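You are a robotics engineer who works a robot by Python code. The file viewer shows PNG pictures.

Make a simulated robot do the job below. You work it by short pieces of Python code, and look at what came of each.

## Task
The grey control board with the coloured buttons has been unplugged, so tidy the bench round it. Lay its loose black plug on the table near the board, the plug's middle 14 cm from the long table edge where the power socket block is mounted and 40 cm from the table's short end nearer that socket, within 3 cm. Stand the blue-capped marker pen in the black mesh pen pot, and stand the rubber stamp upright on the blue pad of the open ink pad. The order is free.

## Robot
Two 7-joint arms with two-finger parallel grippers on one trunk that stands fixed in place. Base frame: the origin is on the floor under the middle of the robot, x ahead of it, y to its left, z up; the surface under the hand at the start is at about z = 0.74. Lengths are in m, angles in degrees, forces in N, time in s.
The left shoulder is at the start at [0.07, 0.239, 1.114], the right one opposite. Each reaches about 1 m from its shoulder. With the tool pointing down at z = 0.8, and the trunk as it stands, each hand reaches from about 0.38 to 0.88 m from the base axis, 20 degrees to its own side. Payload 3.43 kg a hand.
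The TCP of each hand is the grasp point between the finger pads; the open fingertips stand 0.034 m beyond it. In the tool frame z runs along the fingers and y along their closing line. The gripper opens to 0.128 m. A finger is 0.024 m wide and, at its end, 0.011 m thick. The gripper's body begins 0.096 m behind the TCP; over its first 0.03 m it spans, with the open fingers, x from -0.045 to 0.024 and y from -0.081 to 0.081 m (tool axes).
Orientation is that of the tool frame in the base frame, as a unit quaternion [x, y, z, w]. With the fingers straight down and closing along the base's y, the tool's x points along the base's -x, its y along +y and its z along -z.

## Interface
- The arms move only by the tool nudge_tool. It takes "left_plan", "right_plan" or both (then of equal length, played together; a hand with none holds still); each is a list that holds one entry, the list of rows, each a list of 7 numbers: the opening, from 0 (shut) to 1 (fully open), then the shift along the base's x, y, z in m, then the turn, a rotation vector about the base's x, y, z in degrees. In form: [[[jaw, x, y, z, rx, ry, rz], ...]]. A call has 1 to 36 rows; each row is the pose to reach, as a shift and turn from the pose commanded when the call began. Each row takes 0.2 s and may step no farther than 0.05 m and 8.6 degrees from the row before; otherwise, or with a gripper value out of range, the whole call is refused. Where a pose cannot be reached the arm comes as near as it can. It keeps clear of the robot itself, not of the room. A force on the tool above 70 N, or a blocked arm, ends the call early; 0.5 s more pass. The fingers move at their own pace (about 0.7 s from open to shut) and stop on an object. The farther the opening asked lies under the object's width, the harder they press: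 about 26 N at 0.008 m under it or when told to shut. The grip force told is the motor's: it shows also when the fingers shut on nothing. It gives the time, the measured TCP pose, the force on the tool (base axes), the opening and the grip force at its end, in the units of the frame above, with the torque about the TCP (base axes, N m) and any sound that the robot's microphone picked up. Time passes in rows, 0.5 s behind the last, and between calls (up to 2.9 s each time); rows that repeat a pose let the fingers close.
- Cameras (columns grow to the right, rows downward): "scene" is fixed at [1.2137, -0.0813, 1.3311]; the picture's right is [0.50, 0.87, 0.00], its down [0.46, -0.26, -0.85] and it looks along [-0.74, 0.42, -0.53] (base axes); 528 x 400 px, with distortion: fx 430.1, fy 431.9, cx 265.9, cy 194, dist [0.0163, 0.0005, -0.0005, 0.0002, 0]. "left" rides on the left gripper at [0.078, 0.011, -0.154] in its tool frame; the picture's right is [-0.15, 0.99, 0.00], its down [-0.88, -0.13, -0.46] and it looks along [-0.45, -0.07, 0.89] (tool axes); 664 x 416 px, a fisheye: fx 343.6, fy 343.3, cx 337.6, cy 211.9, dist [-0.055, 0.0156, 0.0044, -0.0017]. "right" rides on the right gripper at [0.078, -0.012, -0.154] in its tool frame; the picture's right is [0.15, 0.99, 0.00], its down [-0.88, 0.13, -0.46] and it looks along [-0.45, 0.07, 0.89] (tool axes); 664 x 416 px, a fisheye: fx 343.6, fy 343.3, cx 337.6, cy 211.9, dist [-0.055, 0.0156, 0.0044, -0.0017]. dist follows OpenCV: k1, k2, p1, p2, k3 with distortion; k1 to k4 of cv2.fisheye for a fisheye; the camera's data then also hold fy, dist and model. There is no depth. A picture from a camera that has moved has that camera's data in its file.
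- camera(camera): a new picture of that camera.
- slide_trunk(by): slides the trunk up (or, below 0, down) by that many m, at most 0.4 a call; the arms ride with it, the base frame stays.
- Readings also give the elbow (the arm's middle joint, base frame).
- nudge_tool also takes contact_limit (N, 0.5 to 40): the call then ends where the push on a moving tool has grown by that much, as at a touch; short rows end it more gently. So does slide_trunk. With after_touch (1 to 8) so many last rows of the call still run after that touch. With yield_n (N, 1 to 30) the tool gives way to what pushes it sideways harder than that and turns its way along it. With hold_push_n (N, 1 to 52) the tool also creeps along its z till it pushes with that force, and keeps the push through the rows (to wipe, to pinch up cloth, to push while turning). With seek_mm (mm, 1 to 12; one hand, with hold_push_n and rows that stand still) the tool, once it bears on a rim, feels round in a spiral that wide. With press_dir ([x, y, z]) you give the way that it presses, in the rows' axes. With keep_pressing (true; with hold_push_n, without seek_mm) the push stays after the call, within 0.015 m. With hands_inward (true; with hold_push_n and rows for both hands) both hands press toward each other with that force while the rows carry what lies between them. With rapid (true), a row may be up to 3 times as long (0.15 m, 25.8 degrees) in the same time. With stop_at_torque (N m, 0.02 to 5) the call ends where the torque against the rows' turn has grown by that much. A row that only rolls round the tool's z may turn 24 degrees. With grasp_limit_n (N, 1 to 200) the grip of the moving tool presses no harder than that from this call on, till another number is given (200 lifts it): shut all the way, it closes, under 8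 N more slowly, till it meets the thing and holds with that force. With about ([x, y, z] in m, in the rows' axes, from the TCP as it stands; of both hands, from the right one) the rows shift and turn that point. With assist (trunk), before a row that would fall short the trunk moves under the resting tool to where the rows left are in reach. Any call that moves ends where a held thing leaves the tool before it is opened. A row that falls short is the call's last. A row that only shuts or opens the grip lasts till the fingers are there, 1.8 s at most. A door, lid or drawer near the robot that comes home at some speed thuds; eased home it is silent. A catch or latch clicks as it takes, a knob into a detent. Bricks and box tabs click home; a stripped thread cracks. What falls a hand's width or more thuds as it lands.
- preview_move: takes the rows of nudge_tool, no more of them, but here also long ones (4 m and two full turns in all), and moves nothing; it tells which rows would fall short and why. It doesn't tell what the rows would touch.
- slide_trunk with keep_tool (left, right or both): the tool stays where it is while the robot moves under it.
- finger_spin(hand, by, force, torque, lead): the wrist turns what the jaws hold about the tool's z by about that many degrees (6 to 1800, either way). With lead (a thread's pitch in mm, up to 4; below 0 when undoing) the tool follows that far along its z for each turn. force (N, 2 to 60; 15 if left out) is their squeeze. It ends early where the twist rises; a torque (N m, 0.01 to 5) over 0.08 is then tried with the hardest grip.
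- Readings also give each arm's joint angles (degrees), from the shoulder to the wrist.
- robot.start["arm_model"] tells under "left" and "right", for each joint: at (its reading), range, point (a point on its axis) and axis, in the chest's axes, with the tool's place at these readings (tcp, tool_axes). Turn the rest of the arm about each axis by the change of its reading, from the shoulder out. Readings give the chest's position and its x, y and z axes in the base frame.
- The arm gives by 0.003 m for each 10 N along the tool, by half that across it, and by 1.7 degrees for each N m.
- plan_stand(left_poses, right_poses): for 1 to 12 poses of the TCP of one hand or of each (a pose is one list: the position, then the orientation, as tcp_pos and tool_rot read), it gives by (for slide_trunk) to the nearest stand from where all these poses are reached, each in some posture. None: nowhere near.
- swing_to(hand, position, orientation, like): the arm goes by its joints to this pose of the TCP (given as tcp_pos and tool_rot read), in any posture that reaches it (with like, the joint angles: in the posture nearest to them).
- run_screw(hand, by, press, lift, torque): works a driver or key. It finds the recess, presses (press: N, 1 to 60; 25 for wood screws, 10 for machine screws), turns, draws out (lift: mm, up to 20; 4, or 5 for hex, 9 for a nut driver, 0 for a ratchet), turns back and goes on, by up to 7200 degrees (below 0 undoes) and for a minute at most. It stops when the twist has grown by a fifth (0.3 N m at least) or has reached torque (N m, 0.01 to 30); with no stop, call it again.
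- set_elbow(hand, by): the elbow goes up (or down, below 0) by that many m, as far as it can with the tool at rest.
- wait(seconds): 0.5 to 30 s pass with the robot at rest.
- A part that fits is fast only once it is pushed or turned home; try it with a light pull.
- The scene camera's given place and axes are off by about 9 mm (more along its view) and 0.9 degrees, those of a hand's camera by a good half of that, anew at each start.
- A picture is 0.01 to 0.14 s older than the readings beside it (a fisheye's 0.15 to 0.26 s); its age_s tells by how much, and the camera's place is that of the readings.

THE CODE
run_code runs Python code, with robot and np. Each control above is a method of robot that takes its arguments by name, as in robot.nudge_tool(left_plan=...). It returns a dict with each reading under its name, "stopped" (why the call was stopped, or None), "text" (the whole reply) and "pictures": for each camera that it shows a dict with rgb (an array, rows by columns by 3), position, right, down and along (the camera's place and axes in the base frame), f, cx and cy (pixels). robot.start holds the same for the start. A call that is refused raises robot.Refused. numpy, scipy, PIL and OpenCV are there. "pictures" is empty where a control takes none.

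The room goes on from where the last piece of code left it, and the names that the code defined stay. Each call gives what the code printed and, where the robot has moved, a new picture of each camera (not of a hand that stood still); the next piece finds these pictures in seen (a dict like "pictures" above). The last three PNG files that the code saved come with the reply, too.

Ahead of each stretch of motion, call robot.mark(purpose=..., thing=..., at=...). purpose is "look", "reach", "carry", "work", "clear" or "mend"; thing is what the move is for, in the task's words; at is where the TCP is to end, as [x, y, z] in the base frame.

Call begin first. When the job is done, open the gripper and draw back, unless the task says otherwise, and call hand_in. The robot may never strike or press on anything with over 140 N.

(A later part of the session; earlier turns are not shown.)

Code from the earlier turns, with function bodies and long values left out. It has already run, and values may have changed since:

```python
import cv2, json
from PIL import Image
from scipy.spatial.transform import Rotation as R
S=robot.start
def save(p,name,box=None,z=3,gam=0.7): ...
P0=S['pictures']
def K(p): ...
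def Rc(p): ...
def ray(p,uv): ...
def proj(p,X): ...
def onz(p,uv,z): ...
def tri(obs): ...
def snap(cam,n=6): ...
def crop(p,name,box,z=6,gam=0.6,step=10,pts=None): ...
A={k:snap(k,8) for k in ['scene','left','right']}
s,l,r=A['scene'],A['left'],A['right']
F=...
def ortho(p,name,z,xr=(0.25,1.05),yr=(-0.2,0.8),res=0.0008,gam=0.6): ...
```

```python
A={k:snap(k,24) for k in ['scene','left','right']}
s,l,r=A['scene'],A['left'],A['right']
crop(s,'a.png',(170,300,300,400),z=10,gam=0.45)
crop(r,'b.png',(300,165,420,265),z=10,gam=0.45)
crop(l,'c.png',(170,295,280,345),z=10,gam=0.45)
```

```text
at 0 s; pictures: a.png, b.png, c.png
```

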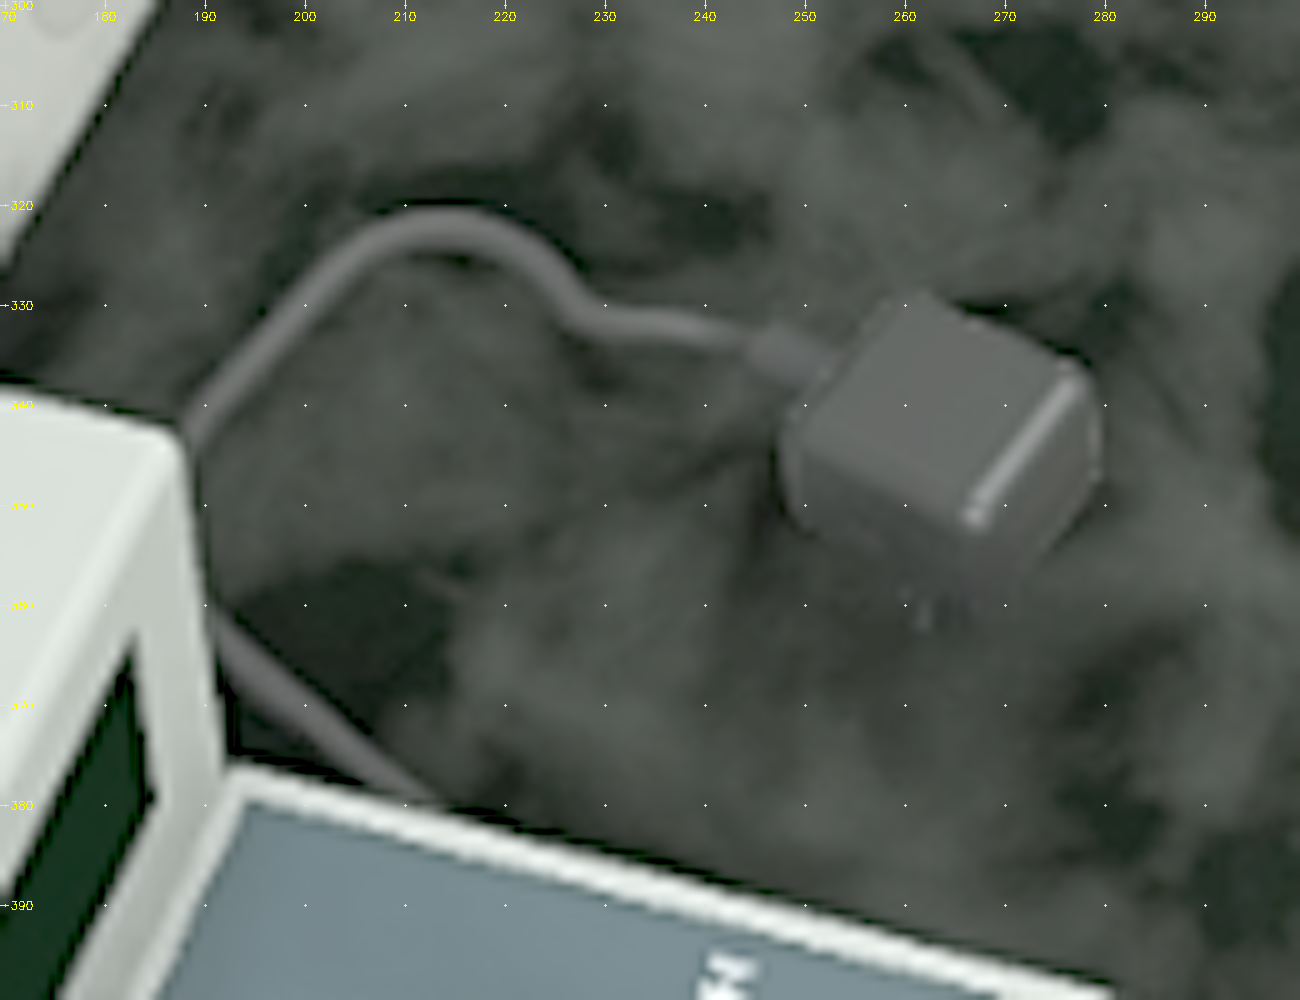

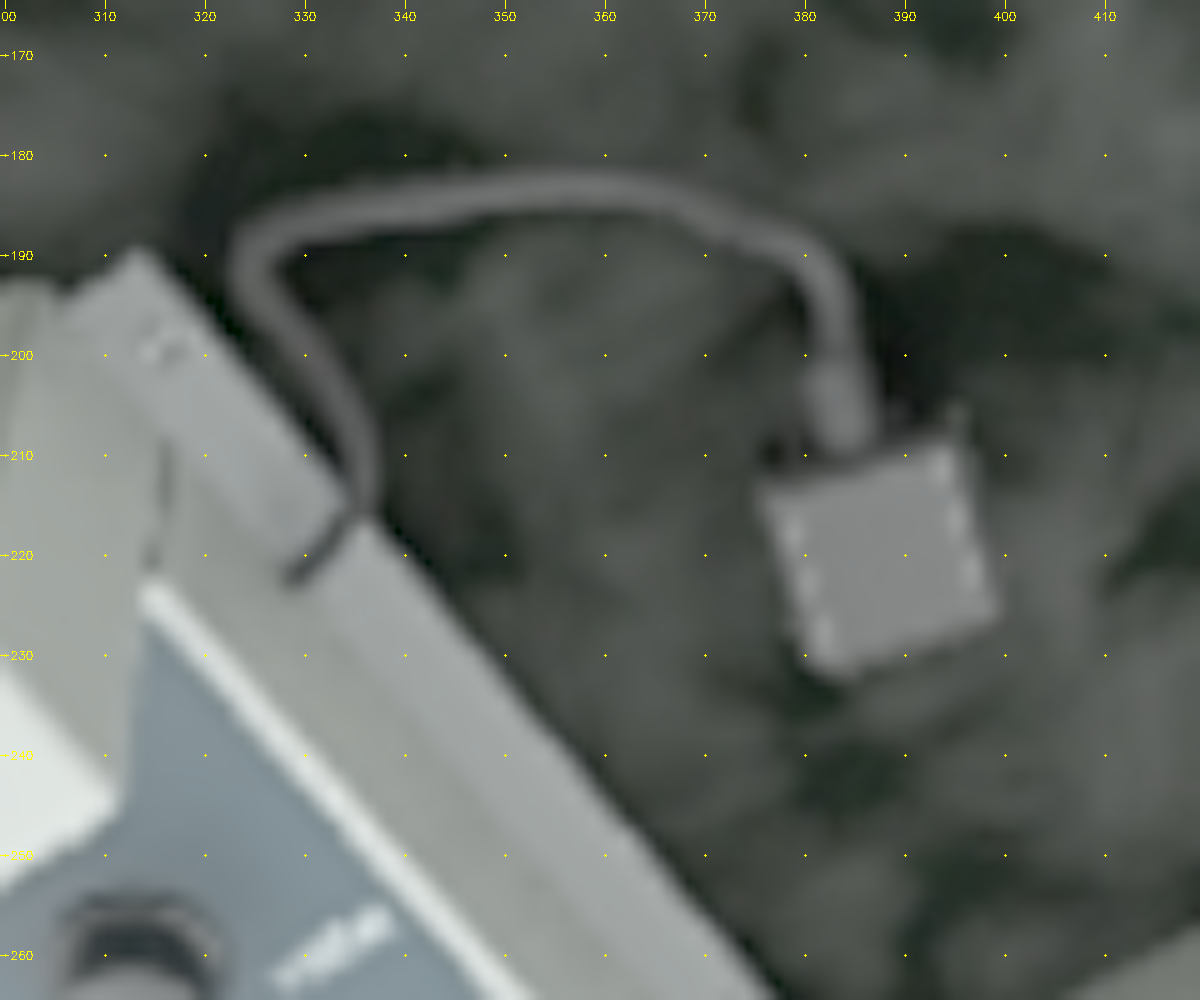

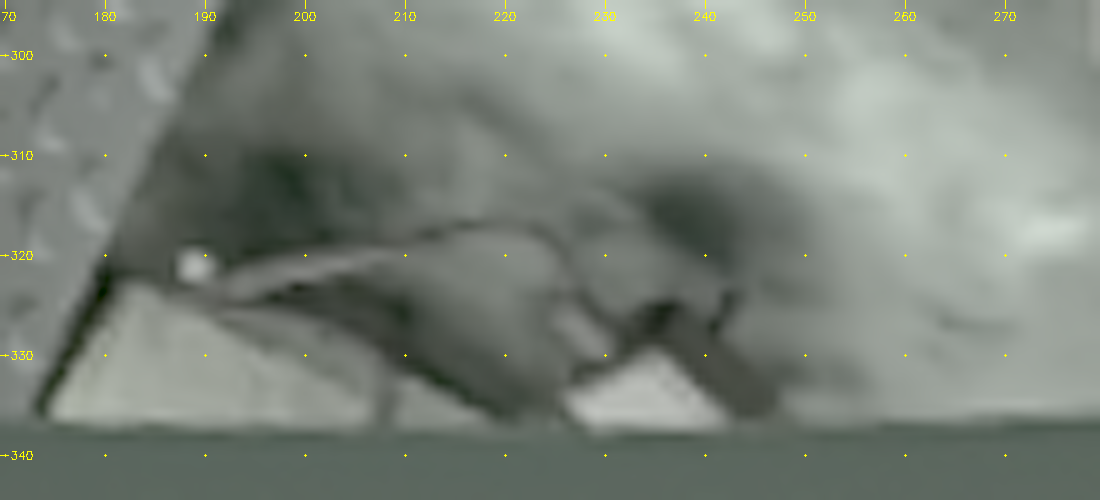

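```python
G={
'p_cable_-y':[(s,(249,343)),(r,(376,213.5)),(l,(225.5,334.5))],
'p_cable_+y':[(s,(261.5,329)),(r,(394.5,209)),(l,(235.5,329))],
'p_far_+y':[(s,(277.5,336.5)),(r,(399,226))],
'p_far_-y':[(s,(266.5,351.5)),(r,(382,232))],
'relief':[(s,(245,334)),(r,(383.3,200.5)),(l,(225.5,325.5))],
'cabletop':[(s,(213,322)),(r,(356,183.3))],
'cablebend':[(s,(229,331)),(r,(379,190))],
'boardpanelcorner':[(s,(192,376)),(r,(314.5,223.3))],
'boardtopcorner':[(s,(187,343)),(r,(311,245))],
}
for k,o in G.items():
    X,e=tri(o); print(k,X.round(4),e)
crop(s,'a.png',(100,230,230,400),z=7,gam=0.8)
crop(r,'b.png',(170,70,420,330),z=5,gam=0.8)
```

```text
p_cable_-y [0.8177 0.1135 0.7828] [array([-0.7,  0.5]), array([0.9, 0.5]), array([-0.2, -0.1])]
p_cable_+y [0.8038 0.1433 0.7814] [array([-0.7,  1.1]), array([ 1.5, -0.4]), array([-0.3,  0.5])]
p_far_+y [0.8325 0.1557 0.7879] [array([-0.8,  0.5]), array([0.8, 0.3])]
p_far_-y [0.8477 0.1283 0.7877] [array([-0.3,  0.2]), array([0.2, 0.1])]
relief [0.7948 0.1204 0.7764] [array([0.5, 0. ]), array([ 0., -0.]), array([-0.3, -0.1])]
cabletop [0.7643 0.0736 0.7975] [array([-3.1,  1.3]), array([3.2, 1.1])]
cablebend [0.7763 0.1048 0.7769] [array([ 2.6, -1.3]), array([-2.7, -0.9])]
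boardpanelcorner [0.84  0.014 0.801] [array([-0.2,  0.1]), array([0.2, 0.1])]
boardtopcorner [0.8389 0.0133 0.8681] [array([-0.7,  0.3]), array([0.6, 0.2])]
at 0 s; pictures: a.png, b.png
```

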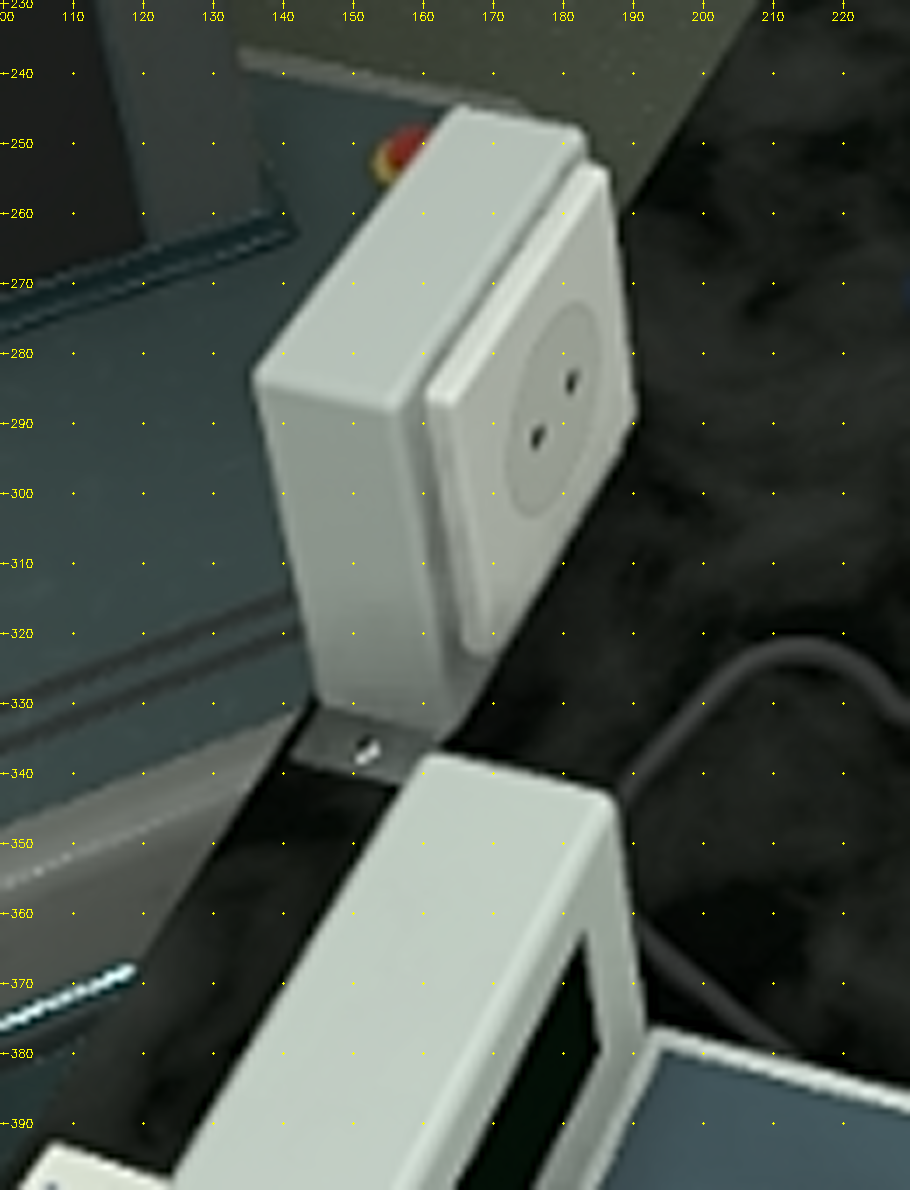

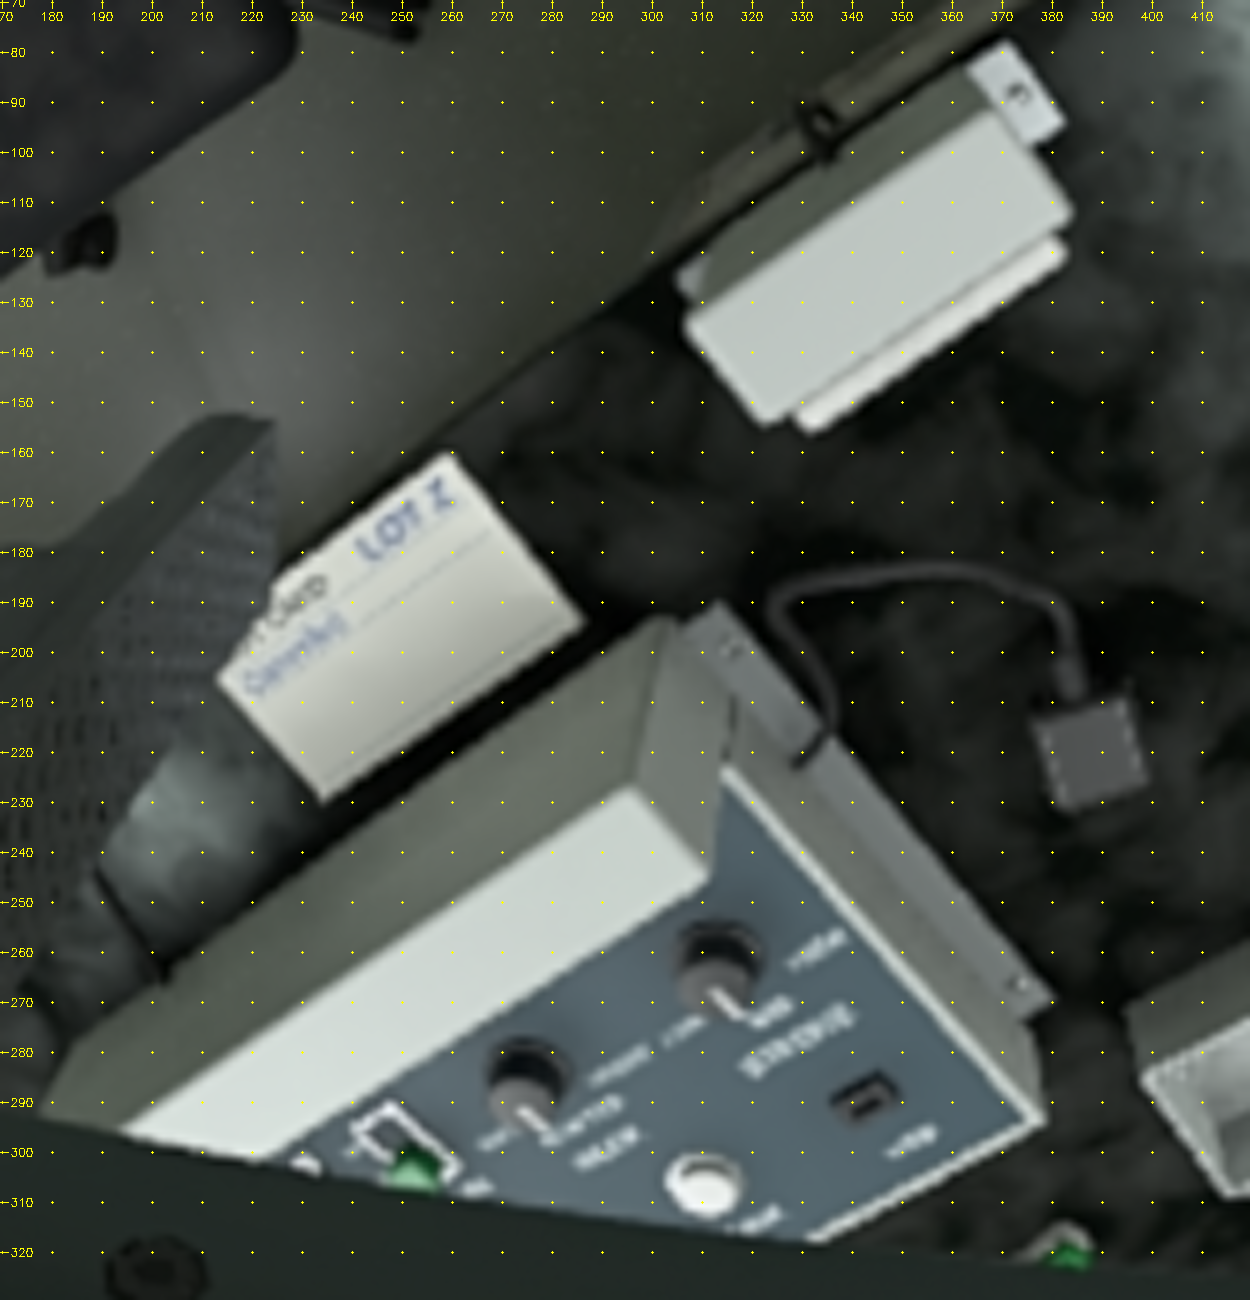

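```python
def toolpts(pos,q,pts): return np.array(pos)+R.from_quat(q).apply(np.array(pts,float))
def tips(w): return [[x,sg*(w/2+t),0.034] for sg in (-1,1) for x in (-0.012,0.012) for t in (0,0.011)]
TL=toolpts(S['left_tcp_pos'],S['left_tool_rot'],tips(0.128)); TR=toolpts(S['right_tcp_pos'],S['right_tool_rot'],tips(0.128))
print(S['left_tool_rot'],S['left_tcp_pos'])
print(proj(s,TL).round(1),proj(s,TR).round(1),proj(l,TL).round(1),proj(r,TR).round(1))
crop(s,'a.png',(10,0,330,150),z=5,gam=0.8,pts=np.r_[TL,TR])
crop(l,'b.png',(170,130,520,260),z=4,gam=0.7,pts=TL)
crop(r,'c.png',(150,130,500,260),z=4,gam=0.7,pts=TR)
```

```text
[0.0, 1.0, -0.001, -0.001] [0.3711, 0.4362, 1.1275]
[[257.4  52.8]
 [252.9  53.4]
 [252.1  50.3]
 [247.7  50.9]
 [306.7  45.7]
 [310.7  45.1]
 [300.9  43.5]
 [304.8  42.9]] [[ 77.9 140.8]
 [ 68.6 142.6]
 [ 74.6 133.9]
 [ 65.7 135.6]
 [174.3 121.7]
 [181.8 120.2]
 [168.7 116. ]
 [176.  114.6]] [[241.1 213.6]
 [225.7 215.8]
 [231.2 179.1]
 [215.3 182. ]
 [443.2 186.5]
 [459.6 184.4]
 [442.  149.6]
 [459.1 147.8]] [[232.6 189.7]
 [216.2 187.6]
 [233.7 152.9]
 [216.6 151.1]
 [434.  216.6]
 [449.4 218.7]
 [443.9 182.3]
 [459.7 185.1]]
at 0 s; pictures: a.png, b.png, c.png
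```

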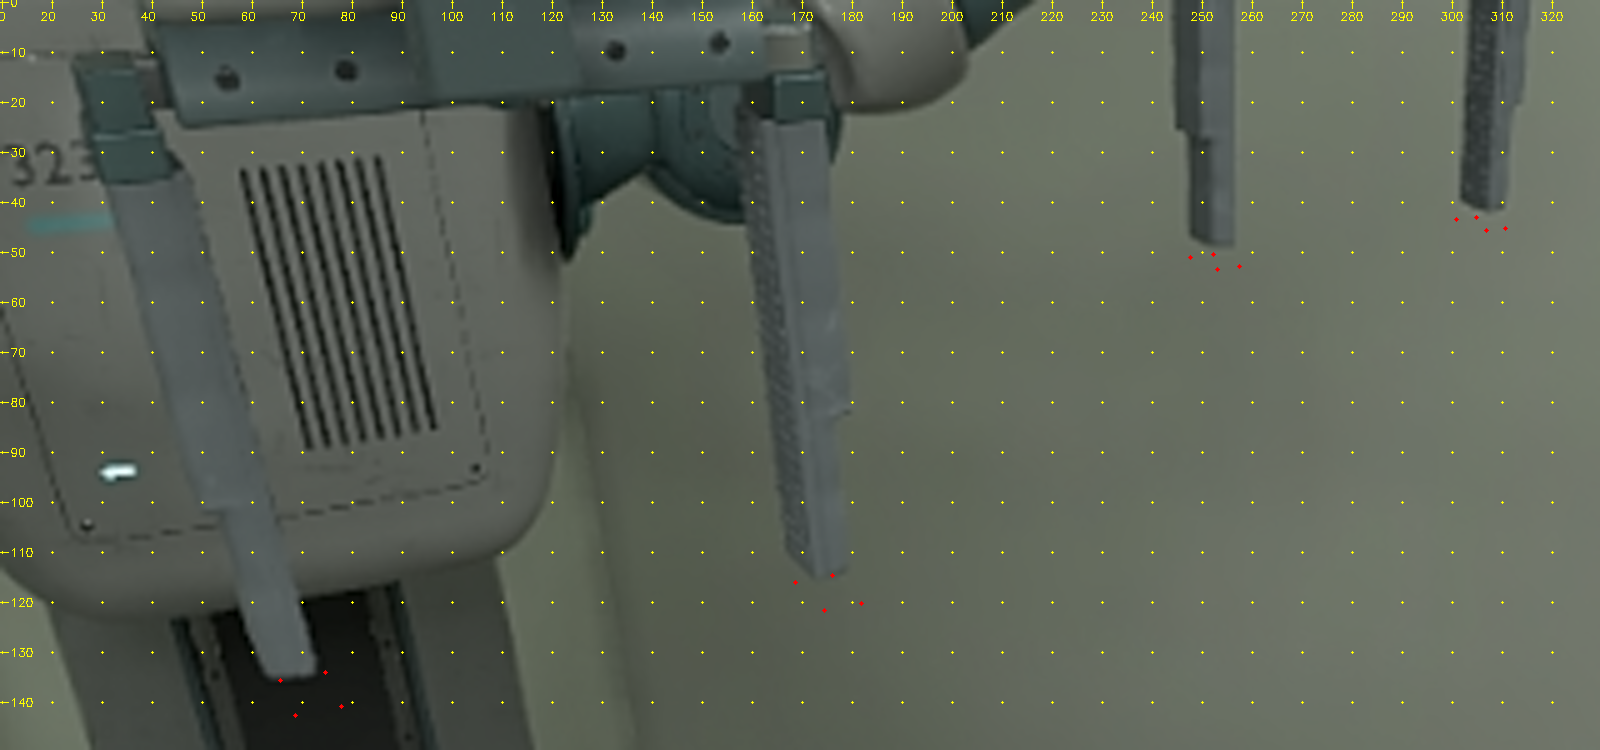

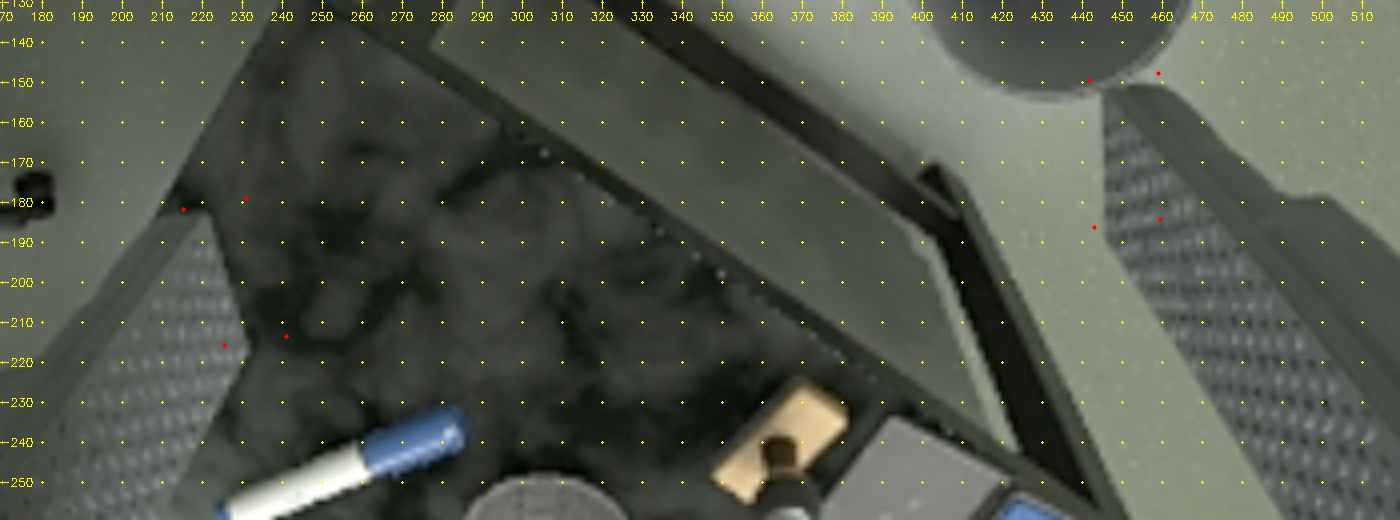

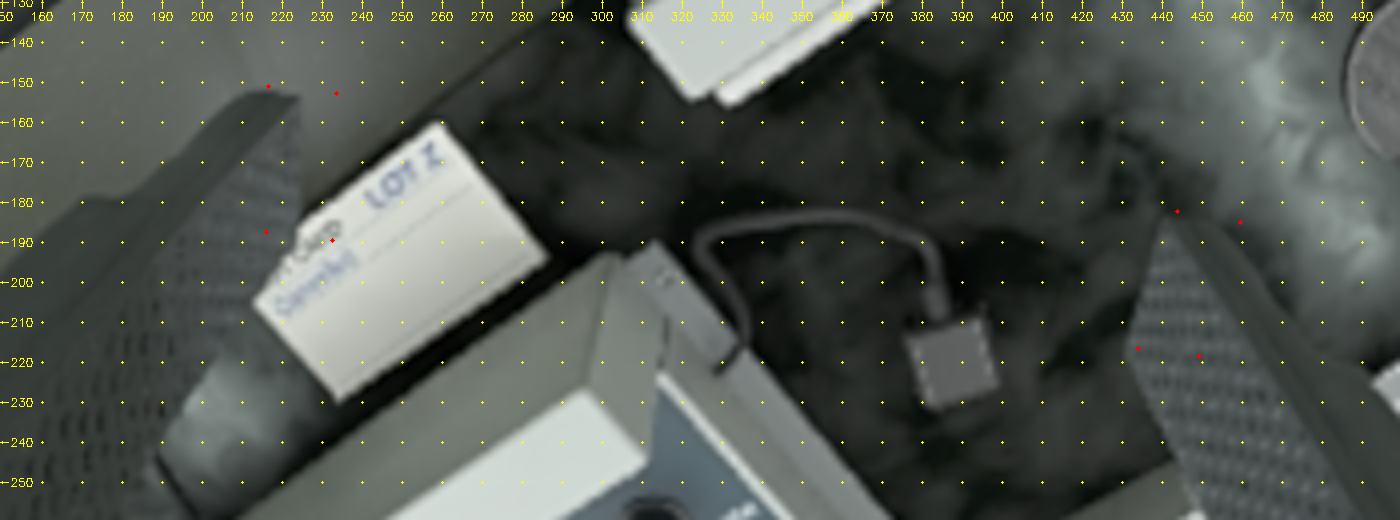

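```python
from scipy.optimize import least_squares
def omap(p,z,xr,yr,res):
    xs=np.arange(xr[0],xr[1],res);ys=np.arange(yr[0],yr[1],res)
    Y,X=np.meshgrid(ys,xs)
    uv=proj(p,np.c_[X.ravel(),Y.ravel(),np.full(X.size,z)]).reshape(*X.shape,2).astype(np.float32)
    g=np.array(p['rgb'],np.float32).mean(2)
    im=cv2.remap(g,uv[...,0],uv[...,1],cv2.INTER_LINEAR,borderValue=255)
    return im
def tmatch(p,q,z=0.74,xr=(0.38,0.98),yr=(-0.1,0.62),res=0.001,h=18,sr=18,thr=0.88,step=22):
    a0=omap(p,z,xr,yr,res);b0=omap(q,z,xr,yr,res)
    f=lambda m:(lambda g:cv2.GaussianBlur(g,(0,0),1.6)-cv2.GaussianBlur(g,(0,0),7))(np.log(m+12))
    a,b=f(a0),f(b0);out=[]
    for i in range(h+sr,a.shape[0]-h-sr-1,step):
        for j in range(h+sr,a.shape[1]-h-sr-1,step):
            x,y=xr[0]+i*res,yr[0]+j*res
            u=(x-.39)*.705-(y-.278)*.709; v=(x-.39)*.709+(y-.278)*.705
            if u<0.03 or v<0.03 or v>0.57: continue
            if a0[i-h-4:i+h+5,j-h-4:j+h+5].max()>105 or b0[i-h-4:i+h+5,j-h-4:j+h+5].max()>105: continue
            m=cv2.matchTemplate(b[i-h-sr:i+h+sr+1,j-h-sr:j+h+sr+1],a[i-h:i+h+1,j-h:j+h+1],cv2.TM_CCOEFF_NORMED)
            ii,jj=np.unravel_index(m.argmax(),m.shape)
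            if m.max()<thr or min(ii,jj)==0 or max(ii,jj)==2*sr: continue
            di=.5*(m[ii-1,jj]-m[ii+1,jj])/(m[ii-1,jj]-2*m[ii,jj]+m[ii+1,jj]);dj=.5*(m[ii,jj-1]-m[ii,jj+1])/(m[ii,jj-1]-2*m[ii,jj]+m[ii,jj+1])
            d=np.array([ii+di-sr,jj+dj-sr])*res
            out.append((np.array([x,y]),d,proj(p,[x,y,z])[0],proj(q,[x+d[0],y+d[1],z])[0],m.max()))
    return out
for k in A: A[k]['cam']=k
def corr(p,c):
    q=dict(p);M=Rc(p);q['position']=p['position']+M@c[:3];M=M@R.from_rotvec(c[3:]).as_matrix()
    q['right'],q['down'],q['along']=M.T;return q
TM=[]
for p,q in [(s,l),(s,r),(l,r)]:
    m=tmatch(p,q);print(p['cam'],q['cam'],len(m),np.median([x[1] for x in m],0) if m else '')
    TM.append((p,q,np.array([x[2] for x in m]),np.array([x[3] for x in m])))
PT=[F[k] for k in ['card1','card2','card3','pad1','pad2','pad3','pad4','potbot','pottop','knob','cornerA','cornerB']]+[G['boardpanelcorner'],G['boardtopcorner'],
 [(s,(160.5,337)),(r,(295.5,227))],[(s,(136,283)),(r,(306.3,134))],[(s,(164.7,244.5)),(r,(367.5,92))],[(s,(183,248.3)),(r,(384.3,112))],[(s,(156,288)),(r,(322.3,155))],[(s,(107,392.7)),(r,(259,159.5))]]
PL=(S['left_tcp_pos'],S['left_tool_rot']);PR=(S['right_tcp_pos'],S['right_tool_rot'])
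# (picture, hand pose, x, side, extra thickness, uv)
FT=[(l,PL,.012,-1,0,(221.7,182)),(l,PL,-.012,-1,0,(232,217)),(l,PL,.012,1,0,(445.3,151.5)),(l,PL,-.012,1,0,(446,189)),
(r,PR,.012,-1,0,(224.5,153.5)),(r,PR,.012,1,0,(440,183)),(r,PR,-.012,1,0,(431,217)),
(s,PR,-.012,-1,0,(73,134)),(s,PR,-.012,1,0,(172.5,115.3)),(s,PR,.012,1,0,(166.8,109.5)),
(s,PL,-.012,-1,0,(256.5,48.7)),(s,PL,-.012,1,0,(307.3,42)),(s,PL,.012,1,0,(301.7,39.7))]
IDX={'scene':0,'left':6,'right':12}
def C(p,x=None):
    x=XC if x is None else x
    return corr(p,x[IDX[p['cam']]:IDX[p['cam']]+6])
ZP=[0.74,0.004]
def resid(x):
    o=[x[0:6]/np.r_[.005,.005,.01,[np.radians(.55)]*3],x[6:12]/np.r_[.003,.003,.006,[np.radians(.33)]*3],x[12:18]/np.r_[.003,.003,.006,[np.radians(.33)]*3],
       [(x[18]-ZP[0])/ZP[1],x[19]/0.0015,x[20]/0.001]]
    for p,q,a,b in TM:
        if len(a): o.append(((onz(C(p,x),a,x[18])-onz(C(q,x),b,x[18]))[:,:2]/0.001).ravel())
    for ob in PT:
        ob=[(C(p,x),uv) for p,uv in ob];X,_=tri(ob)
        o+= [(proj(p,X)[0]-uv)/0.5 for p,uv in ob]
    for p,P,xx,sg,t,uv in FT:
        o.append((proj(C(p,x),toolpts(*P,[[xx,sg*(.064+x[19]+t),.034+x[20]]]))[0]-uv)/0.7)
    return np.concatenate(o)
XC=np.zeros(21);XC[18]=.74
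def fit():
    global XC
    sol=least_squares(resid,XC,loss='soft_l1',f_scale=1.5,x_scale=0.003,diff_step=None);XC=sol.x
    sd=np.sqrt(np.diag(np.linalg.inv(sol.jac.T@sol.jac)))
    for k,i in IDX.items(): print(k,(XC[i:i+3]*1e3).round(1),np.degrees(XC[i+3:i+6]).round(2),'sd',(sd[i:i+3]*1e3).round(1),np.degrees(sd[i+3:i+6]).round(2))
    print(XC[18:].round(4),sd[18:].round(4),'med res',np.median(abs(sol.fun)));return sol
sol=fit()
print(sol.fun[-26:].round(1))
for k,o in {**F,**G}.items():
    X,e=tri([(C(p),uv) for p,uv in o]); print(k,X.round(4),e)
for o in PT[-6:]: print(tri([(C(p),uv) for p,uv in o]))
```

```text
scene left 20 [ 0.00864345 -0.00483576]
scene right 34 [ 0.00879619 -0.00379605]
left right 39 [ 0.00198214 -0.00039286]
Traceback (most recent call last):
  File "code7", line 66, in <module>
    sol=fit()
  File "code7", line 62, in fit
    sol=least_squares(resid,XC,loss='soft_l1',f_scale=1.5,x_scale=0.003,diff_step=None);XC=sol.x
  File "code7", line 54, in resid
    ob=[(C(p,x),uv) for p,uv in ob];X,_=tri(ob)
         ~^^^^^
  File "code7", line 46, in C
    return corr(p,x[IDX[p['cam']]:IDX[p['cam']]+6])
                        ~^^^^^^^
KeyError: 'cam'
at 0 s; pictures: none, as the robot has not moved
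```

```python
for o in F.values():
    for p,uv in o:
        p['cam']=min(A,key=lambda k:np.linalg.norm(A[k]['position']-p['position']))
sol=fit()
print(sol.fun[-26:].round(1))
for k,o in {**F,**G}.items():
    X,e=tri([(C(p),uv) for p,uv in o]); print(k,X.round(4),e)
for o in PT[-6:]: print(tri([(C(p),uv) for p,uv in o]))
```

```text
scene [-0.6  3.1  8.3] [-0.17  0.25 -0.48] sd [2.  1.4 2.5] [0.08 0.12 0.09]
left [ 1.7 -2.6  9. ] [-0.12  0.15 -0.22] sd [0.5 0.7 1.3] [0.11 0.11 0.1 ]
right [ 2.8 -0.   1.7] [ 0.04  0.31 -0.09] sd [0.5 0.7 1.4] [0.14 0.11 0.09]
[ 7.392e-01  9.000e-04 -5.000e-04] [0.0014 0.0003 0.001 ] med res 0.272248742162029
[-0.3 -0.6  0.1  0.5 -0.  -0.7  0.2  0.8  0.8 -0.9  0.6  0.1 -0.9  0.9
 -0.5  0.3  0.3  0.7  0.3  0.7  0.  -0.5 -0.3 -0.4 -0.8 -0.3]
cornerA [0.3926 0.2796 0.7388] [array([0.1, 0. ]), array([-0.2, -0.1])]
cornerB [0.814  0.7048 0.7369] [array([-0.6,  0.5]), array([0.2, 0. ]), array([0.4, 0.4])]
card1 [0.7452 0.6176 0.739 ] [array([0. , 0.1]), array([-0. ,  0.1]), array([ 0.1, -0.1])]
card2 [0.7984 0.6757 0.7404] [array([ 0.1, -0.1]), array([0. , 0.1]), array([-0.1, -0.1])]
card3 [0.8394 0.5296 0.7398] [array([-0.2, -0.3]), array([0.1, 0.4])]
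pad1 [0.6736 0.5592 0.7519] [array([-0.1, -0.1]), array([ 0.1, -0.1]), array([-0.1,  0.2])]
pad2 [0.7134 0.6059 0.7528] [array([ 0.4, -0.1]), array([-0.2,  0.2]), array([-0.1, -0.5])]
pad3 [0.7928 0.5432 0.753 ] [array([-0.2,  0.3]), array([0.2, 0.5]), array([ 0.2, -0.5])]
pad4 [0.7511 0.4948 0.7526] [array([-0.1,  0. ]), array([-0.5, -0.9]), array([0.4, 1. ])]
capjoin [0.6108 0.2629 0.7512] [array([-0.9, -0.2]), array([1.2, 0.4]), array([-0.4, -0. ])]
captip [0.5978 0.3103 0.7506] [array([ 0.6, -0.4]), array([-0.5, -0.7]), array([-0.5,  0.5])]
penend [0.6367 0.178  0.7484] [array([-0.8, -0.3]), array([ 0.7, -0.1]), array([-0.1,  0.4])]
potbot [0.6706 0.3357 0.7445] [array([-0.1,  0.5]), array([-0.1,  0.5]), array([ 0.5, -0.5])]
pottop [0.6717 0.3347 0.8333] [array([-0.1,  0. ]), array([-0.3, -0.4]), array([0.3, 0.5])]
knob [0.6285 0.4486 0.8059] [array([ 0.3, -0.4]), array([-0.5, -0.7]), array([-0.2,  0.5])]
stampc1 [0.6386 0.4177 0.7544] [array([ 0.3, -0.1]), array([0.2, 0.5]), array([-0.3, -0.8])]
stampc2 [0.6578 0.4353 0.7554] [array([-0.6, -0.1]), array([1.5, 1.3]), array([-0.7, -1.1])]
stampc3 [0.6165 0.4817 0.7572] [array([ 0.2, -0.3]), array([0.1, 0.1]), array([-0.4, -0.3])]
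p_cable_-y [0.8189 0.1192 0.7775] [array([-0. ,  0.2]), array([0.4, 0.5]), array([-0.3, -0.3])]
p_cable_+y [0.8049 0.1489 0.7762] [array([-0. ,  0.7]), array([ 0.8, -0.5]), array([-0.4,  0.4])]
p_far_+y [0.8332 0.1612 0.7827] [array([-0.1,  0.1]), array([0.1, 0.1])]
p_far_-y [0.8486 0.1338 0.7827] [array([ 0.4, -0.2]), array([-0.4, -0.2])]
relief [0.796 0.126 0.771] [array([ 1.1, -0.3]), array([-0.6,  0. ]), array([-0.5, -0.3])]
cabletop [0.7655 0.0789 0.7912] [array([-2.7,  1.1]), array([2.7, 1. ])]
cablebend [0.7773 0.1104 0.7707] [array([ 3.2, -1.6]), array([-3.2, -1.1])]
boardpanelcorner [0.8415 0.0192 0.7957] [array([ 0.1, -0.1]), array([-0.1, -0. ])]
boardtopcorner [0.8405 0.0182 0.8632] [array([-0.2,  0.1]), array([0.1, 0. ])]
(array([ 0.81418729, -0.00771382,  0.86259161]), [array([ 0.4, -0.1]), array([-0.4, -0.1])])
(array([ 0.68308955, -0.00738239,  0.84752279]), [array([-0.4,  0.1]), array([0.4, 0.1])])
(array([0.61596327, 0.06139414, 0.84909136]), [array([-0.2,  0.1]), array([0.3, 0.1])])
(array([0.63839178, 0.086846  , 0.84687902]), [array([ 0.1, -0.1]), array([-0.2, -0.1])])
(array([0.70882034, 0.01673394, 0.84755556]), [array([-0.1,  0. ]), array([0.1, 0. ])])
(array([ 0.76563577, -0.08854109,  0.73789714]), [array([-0.1,  0. ]), array([0.1, 0. ])])
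at 0 s; pictures: none, as the robot has not moved
```

```python
sc,lc,rc=C(s),C(l),C(r)
ZT=0.7395
def circ(c,rad,n=24): 
    a=np.linspace(0,2*np.pi,n,endpoint=False);return np.array(c)+rad*np.c_[np.cos(a),np.sin(a),0*a]
pot=np.array([0.6712,0.3352])
pe,pc=np.array([0.6367,0.178,0.749]),np.array([0.5978,0.3103,0.7497])
pd=(pc-pe)/np.linalg.norm(pc-pe);pn=np.array([pd[1],-pd[0],0]);print(np.linalg.norm(pc-pe),np.degrees(np.arctan2(pd[1],pd[0])))
pts=np.r_[circ([*pot,0.8335],0.041),circ([*pot,0.742],0.041),[pe+pd*t+pn*sg*0.0095 for t in np.linspace(0,.138,8) for sg in(-1,1)]]
crop(sc,'a.png',(220,195,365,285),z=10,pts=pts)
crop(lc,'b.png',(215,215,395,320),z=8,pts=pts)
crop(rc,'c.png',(425,90,595,200),z=8,pts=pts)
```

```text
0.1379021029571341 106.3848508775456
at 0 s; pictures: a.png, b.png, c.png
```

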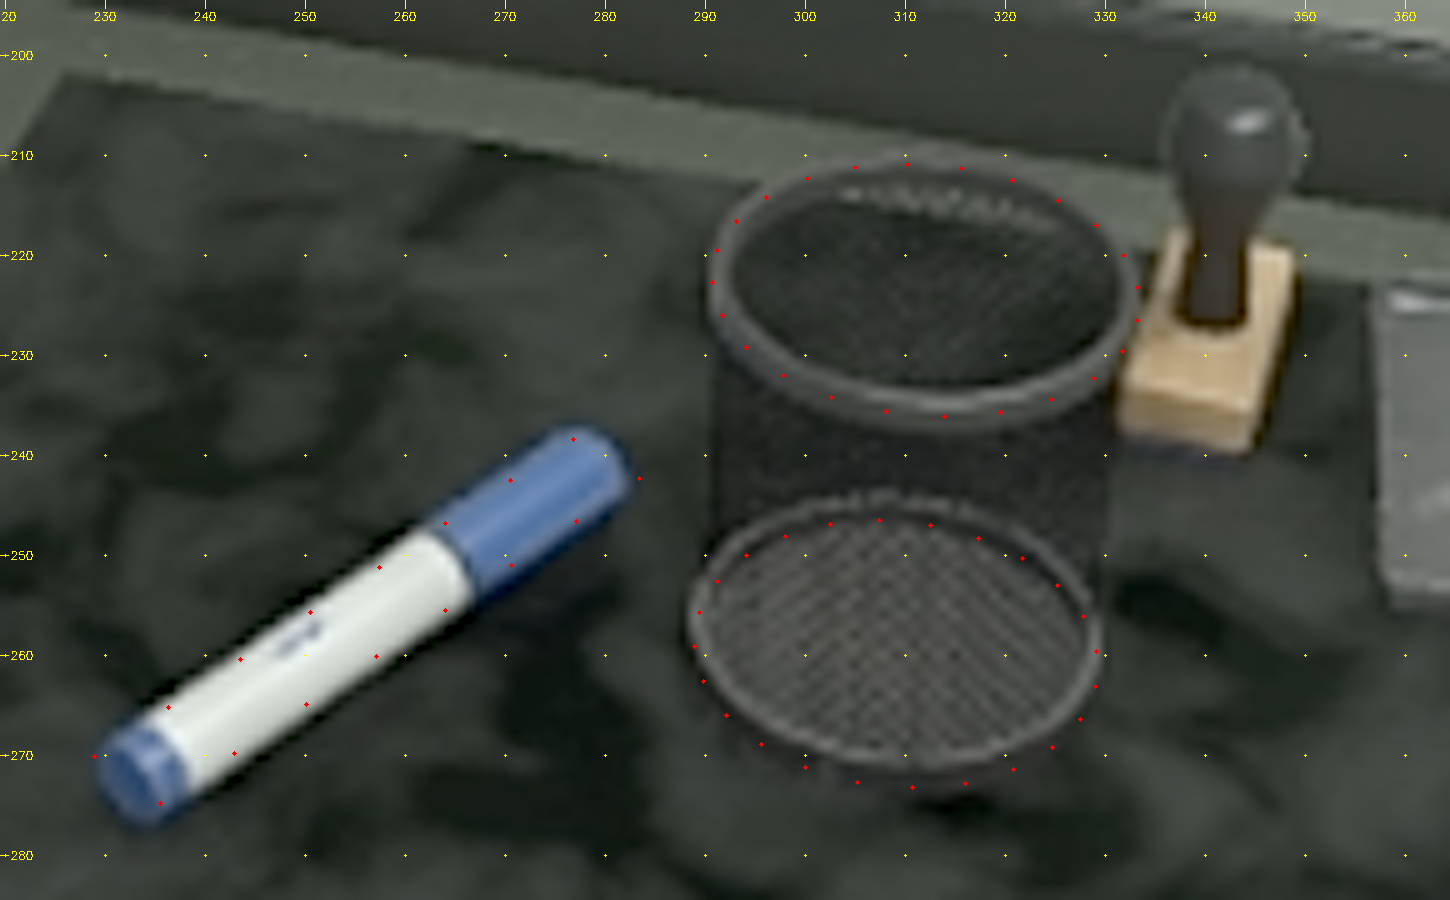

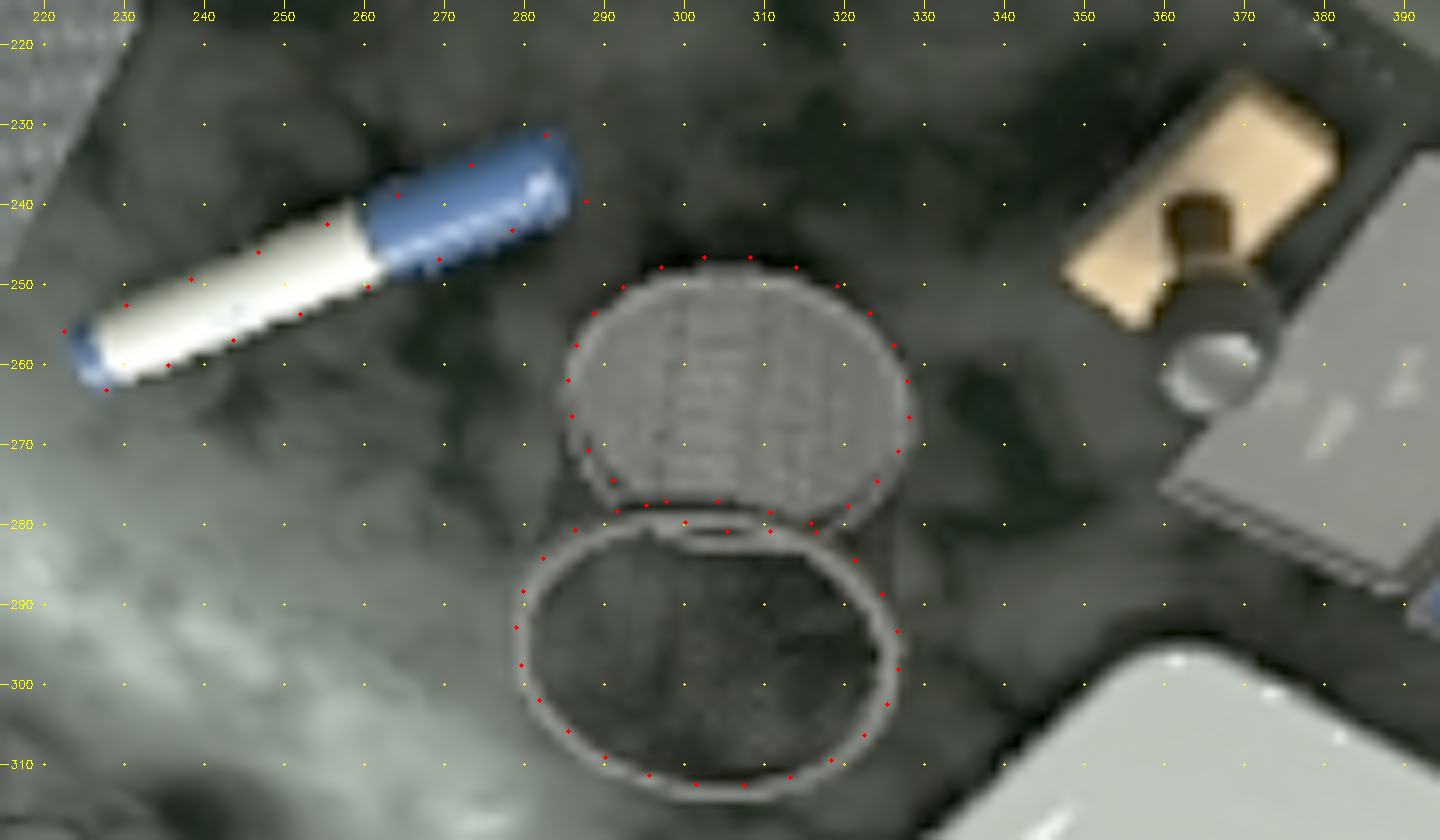

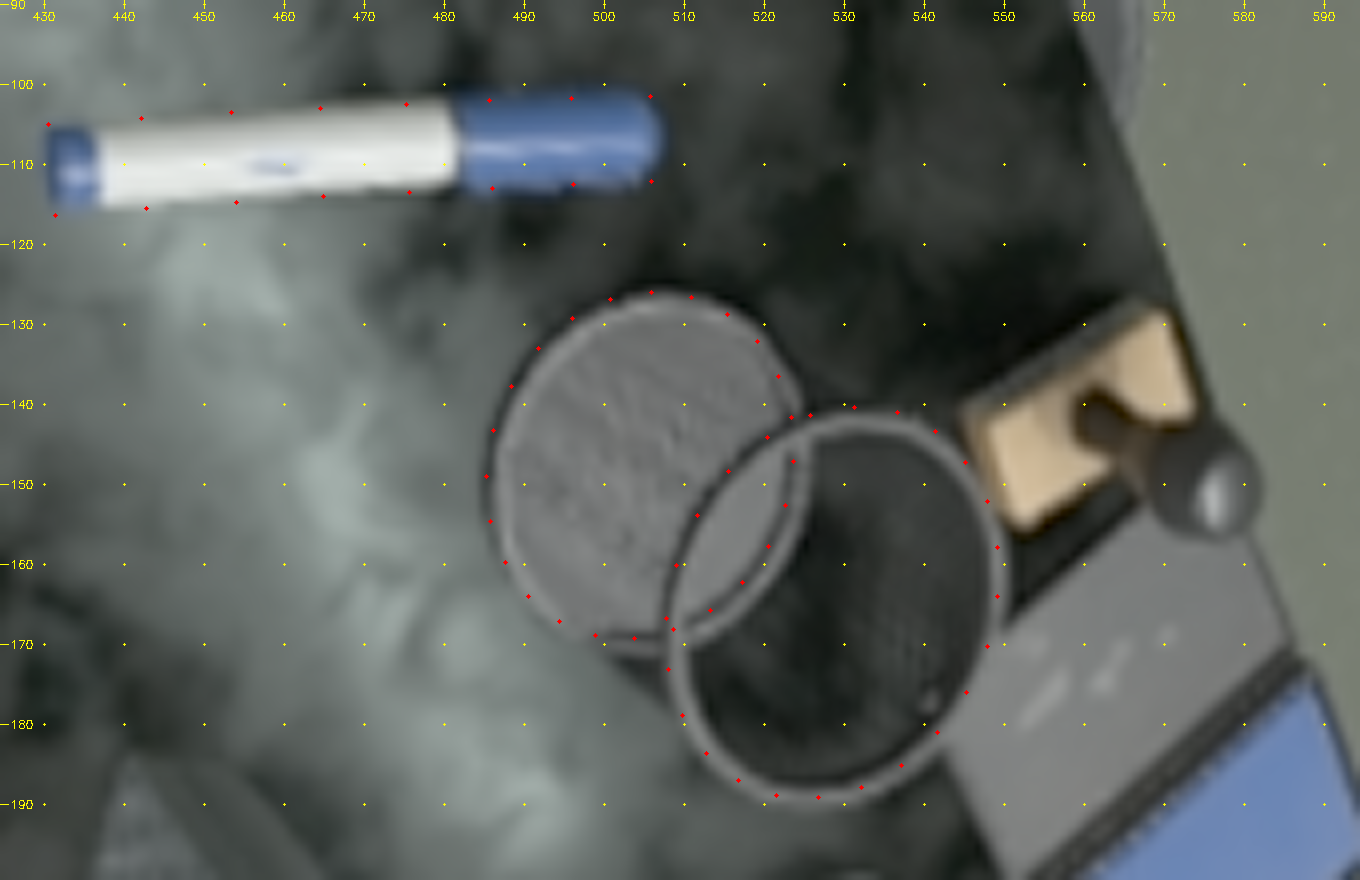

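```python
from scipy.interpolate import BSpline
from scipy.spatial.transform import Slerp
R0=R.from_quat([0,1,0,0])
Rz=lambda a:R.from_euler('z',a,degrees=True)
Rax=lambda ax,a:R.from_rotvec(np.radians(a)*np.array(ax,float)/np.linalg.norm(ax))
def ori(yaw,tilt=0): return Rz(yaw)*R.from_euler('y',-tilt,degrees=True)*R0   # tilt>0: fingers point toward heading yaw
CMD={'left':[np.array(S['left_tcp_pos']),R.from_quat(S['left_tool_rot']),1.0],'right':[np.array(S['right_tcp_pos']),R.from_quat(S['right_tool_rot']),1.0]}
def path(start,wps,vmax=0.04,wmax=7.5,n=None,nmin=3):
    """smooth curve from start to the last waypoint; the ones between are control points"""
    W=[start]+list(wps);r0=start[1]
    c=np.array([np.r_[w[0],(w[1]*r0.inv()).as_rotvec(),w[2]] for w in W])
    k=min(2,len(c)-1);t=np.r_[[0]*k,np.linspace(0,1,len(c)-k+1),[1]*k]
    u=np.linspace(0,1,400);X=BSpline(t,c,k)(u);d=np.diff(X,axis=0)
    ds=np.maximum(np.linalg.norm(d[:,:3],axis=1)/vmax,np.degrees(np.linalg.norm(d[:,3:6],axis=1))/wmax)+1e-9
    sa=np.r_[0,np.cumsum(ds)]
    if n is None: n=max(nmin,int(np.ceil(sa[-1]+2.0)))
    v=np.array([min(1,(i+1)/3,(n-i)/3) for i in range(n)]);f=np.cumsum(v)/v.sum()
    Y=np.array([np.interp(f*sa[-1],sa,X[:,j]) for j in range(7)]).T
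    return [(y[:3],R.from_rotvec(y[3:6])*r0,float(np.clip(y[6],0,1))) for y in Y]
def rows(hand,ps):
    p0,r0,_=CMD[hand]
    return [[[float(j),*map(float,p-p0),*map(float,np.degrees((q*r0.inv()).as_rotvec()))] for p,q,j in ps]]
def show(o,h='left'):
    print('t',o['time_s'],'stopped',o['stopped'],*[f"{k}={o[h+'_'+k]}" for k in['tcp_pos','tool_rot','contact_force','torque','grip_width','grasp_force','joint angles','elbow']],sep=' | ')
    for ln in o['text'].splitlines():
        if 'sound' in ln.lower() or 'short' in ln.lower(): print(ln)
def run(left=None,right=None,**kw):
    global LAST
    a={}
    if left is not None:a['left_plan']=rows('left',left)
    if right is not None:a['right_plan']=rows('right',right)
    o=robot.nudge_tool(**a,**kw);LAST=o
    for h,ps in(('left',left),('right',right)):
        if ps is None: continue
        if o['stopped']: CMD[h]=[np.array(o[h+'_tcp_pos']),R.from_quat(o[h+'_tool_rot']),ps[-1][2]]
        else: CMD[h]=list(ps[-1])
        show(o,h);print('  err mm',((np.array(o[h+'_tcp_pos'])-ps[-1][0])*1e3).round(1),'deg',np.degrees((R.from_quat(o[h+'_tool_rot'])*ps[-1][1].inv()).as_rotvec()).round(2))
    return o
def boxpts(lo,hi,d=0.004):
    g=[np.linspace(a,b,max(2,int(abs(b-a)/d)+1)) for a,b in zip(lo,hi)];P=np.stack(np.meshgrid(*g,indexing='ij'),-1)
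    m=np.ones(P.shape[:3],bool);m[1:-1,1:-1,1:-1]=False;return P[m]
BODY=np.r_[boxpts((-.045,-.081,-.126),(.024,.081,-.096)),boxpts((-.05,-.07,-.24),(.04,.07,-.126),.008),boxpts((.04,-.025,-.2),(.105,.045,-.135),.006)]
def hand(w):
    f=np.r_[boxpts((-.012,w/2,-.01),(.012,w/2+.012,.034),.003),boxpts((-.013,w/2,-.096),(.013,w/2+.019,-.01),.003)]
    return np.r_[f,f*[1,-1,1],BODY]
def dcyl(P,c,rad,top):
    a=np.hypot(P[:,0]-c[0],P[:,1]-c[1])-rad;b=P[:,2]-top
    return (np.hypot(np.maximum(a,0),np.maximum(b,0))+np.minimum(np.maximum(a,b),0)).min()
CA=np.array([.3926,.2796]);EV=np.array([.814,.7048])-CA;EV/=np.linalg.norm(EV);EU=np.array([EV[1],-EV[0]])
def uvof(P): P=np.atleast_2d(P);return np.c_[(P[:,:2]-CA)@EU,(P[:,:2]-CA)@EV]
def dbox(P,u,v,top):
    q=uvof(P);d=np.c_[np.maximum(u[0]-q[:,0],q[:,0]-u[1]),np.maximum(v[0]-q[:,1],q[:,1]-v[1]),P[:,2]-top]
    return (np.linalg.norm(np.maximum(d,0),axis=1)+np.minimum(d.max(1),0)).min()
print('uv',uvof([[.683,-.007],[.616,.061],[.638,.087],[.709,.017],[.814,-.008],[.8405,.018],[.826,.141]]).round(3))
print('long edge',uvof(onz(sc,[(226,202),(202,240),(188.5,260),(132,341),(118.5,367)],ZT)).round(3),uvof(onz(rc,[(490,0),(380,65),(290,131),(240,167)],ZT)).round(3))
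GOAL=CA+.4*EU+.14*EV;print('goal',GOAL)
def clear(ps):
    o={}
    for p,q,j in ps:
        P=p+q.apply(hand(j*.128))
        for k,v in dict(table=P[:,2].min()-ZT,pot=dcyl(P,pot,.042,.836),socket=dbox(P,(.31,.412),(0,.045),.85),board=dbox(P,(.5,.8),(.09,.135),.865),panel=dbox(P,(.5,.8),(.13,.32),.82),stamp_on_pad=dcyl(P,(.733,.551),.016,.835)).items():
            o[k]=min(o.get(k,9),round(float(v),4))
    return o
def pengrasp(dtip,a,roll,w,zlow=0.002):
    q=Rax(pd*[1,1,0],-roll)*ori(106.4,-a);g=pc-pd*dtip
    z=q.apply([0,0,1]);low=(g+q.apply(hand(w)))[:,2].min()
    back=(ZT+zlow-low)/-z[2]
    return (g-z*back,q,w/.128),back
for dt in(.025,.035):
  for a in(15,25,30):
    for roll in(0,5,8):
        ps,b=pengrasp(dt,a,roll,.032);print(dt,a,roll,round(.034-b,4),clear([ps])['pot'])
```

```text
uv [[0.408 0.001]
 [0.313 0.002]
 [0.31  0.036]
 [0.41  0.036]
 [0.502 0.092]
 [0.502 0.129]
 [0.405 0.207]]
long edge [[ 0.001  0.   ]
 [ 0.156  0.   ]
 [ 0.224 -0.002]
 [ 0.434 -0.01 ]
 [ 0.483 -0.005]] [[ 0.043 -0.004]
 [ 0.27  -0.006]
 [ 0.45  -0.005]
 [ 0.559 -0.01 ]]
goal [0.77525902 0.09746797]
0.025 15 0 0.0051 0.0005
0.025 15 5 0.0026 0.004
0.025 15 8 0.0012 0.0063
0.025 25 0 0.0033 0.0005
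0.025 25 5 0.0006 0.0036
0.025 25 8 -0.0009 0.0058
0.025 30 0 0.0024 0.0005
0.025 30 5 -0.0004 0.0036
0.025 30 8 -0.0021 0.0058
0.035 15 0 0.0051 0.0005
0.035 15 5 0.0026 0.0061
0.035 15 8 0.0011 0.0082
0.035 25 0 0.0033 0.0005
0.035 25 5 0.0006 0.0042
0.035 25 8 -0.001 0.0063
0.035 30 0 0.0023 0.0005
0.035 30 5 -0.0005 0.0036
0.035 30 8 -0.0021 0.0056
at 0 s; pictures: none, as the robot has not moved
```

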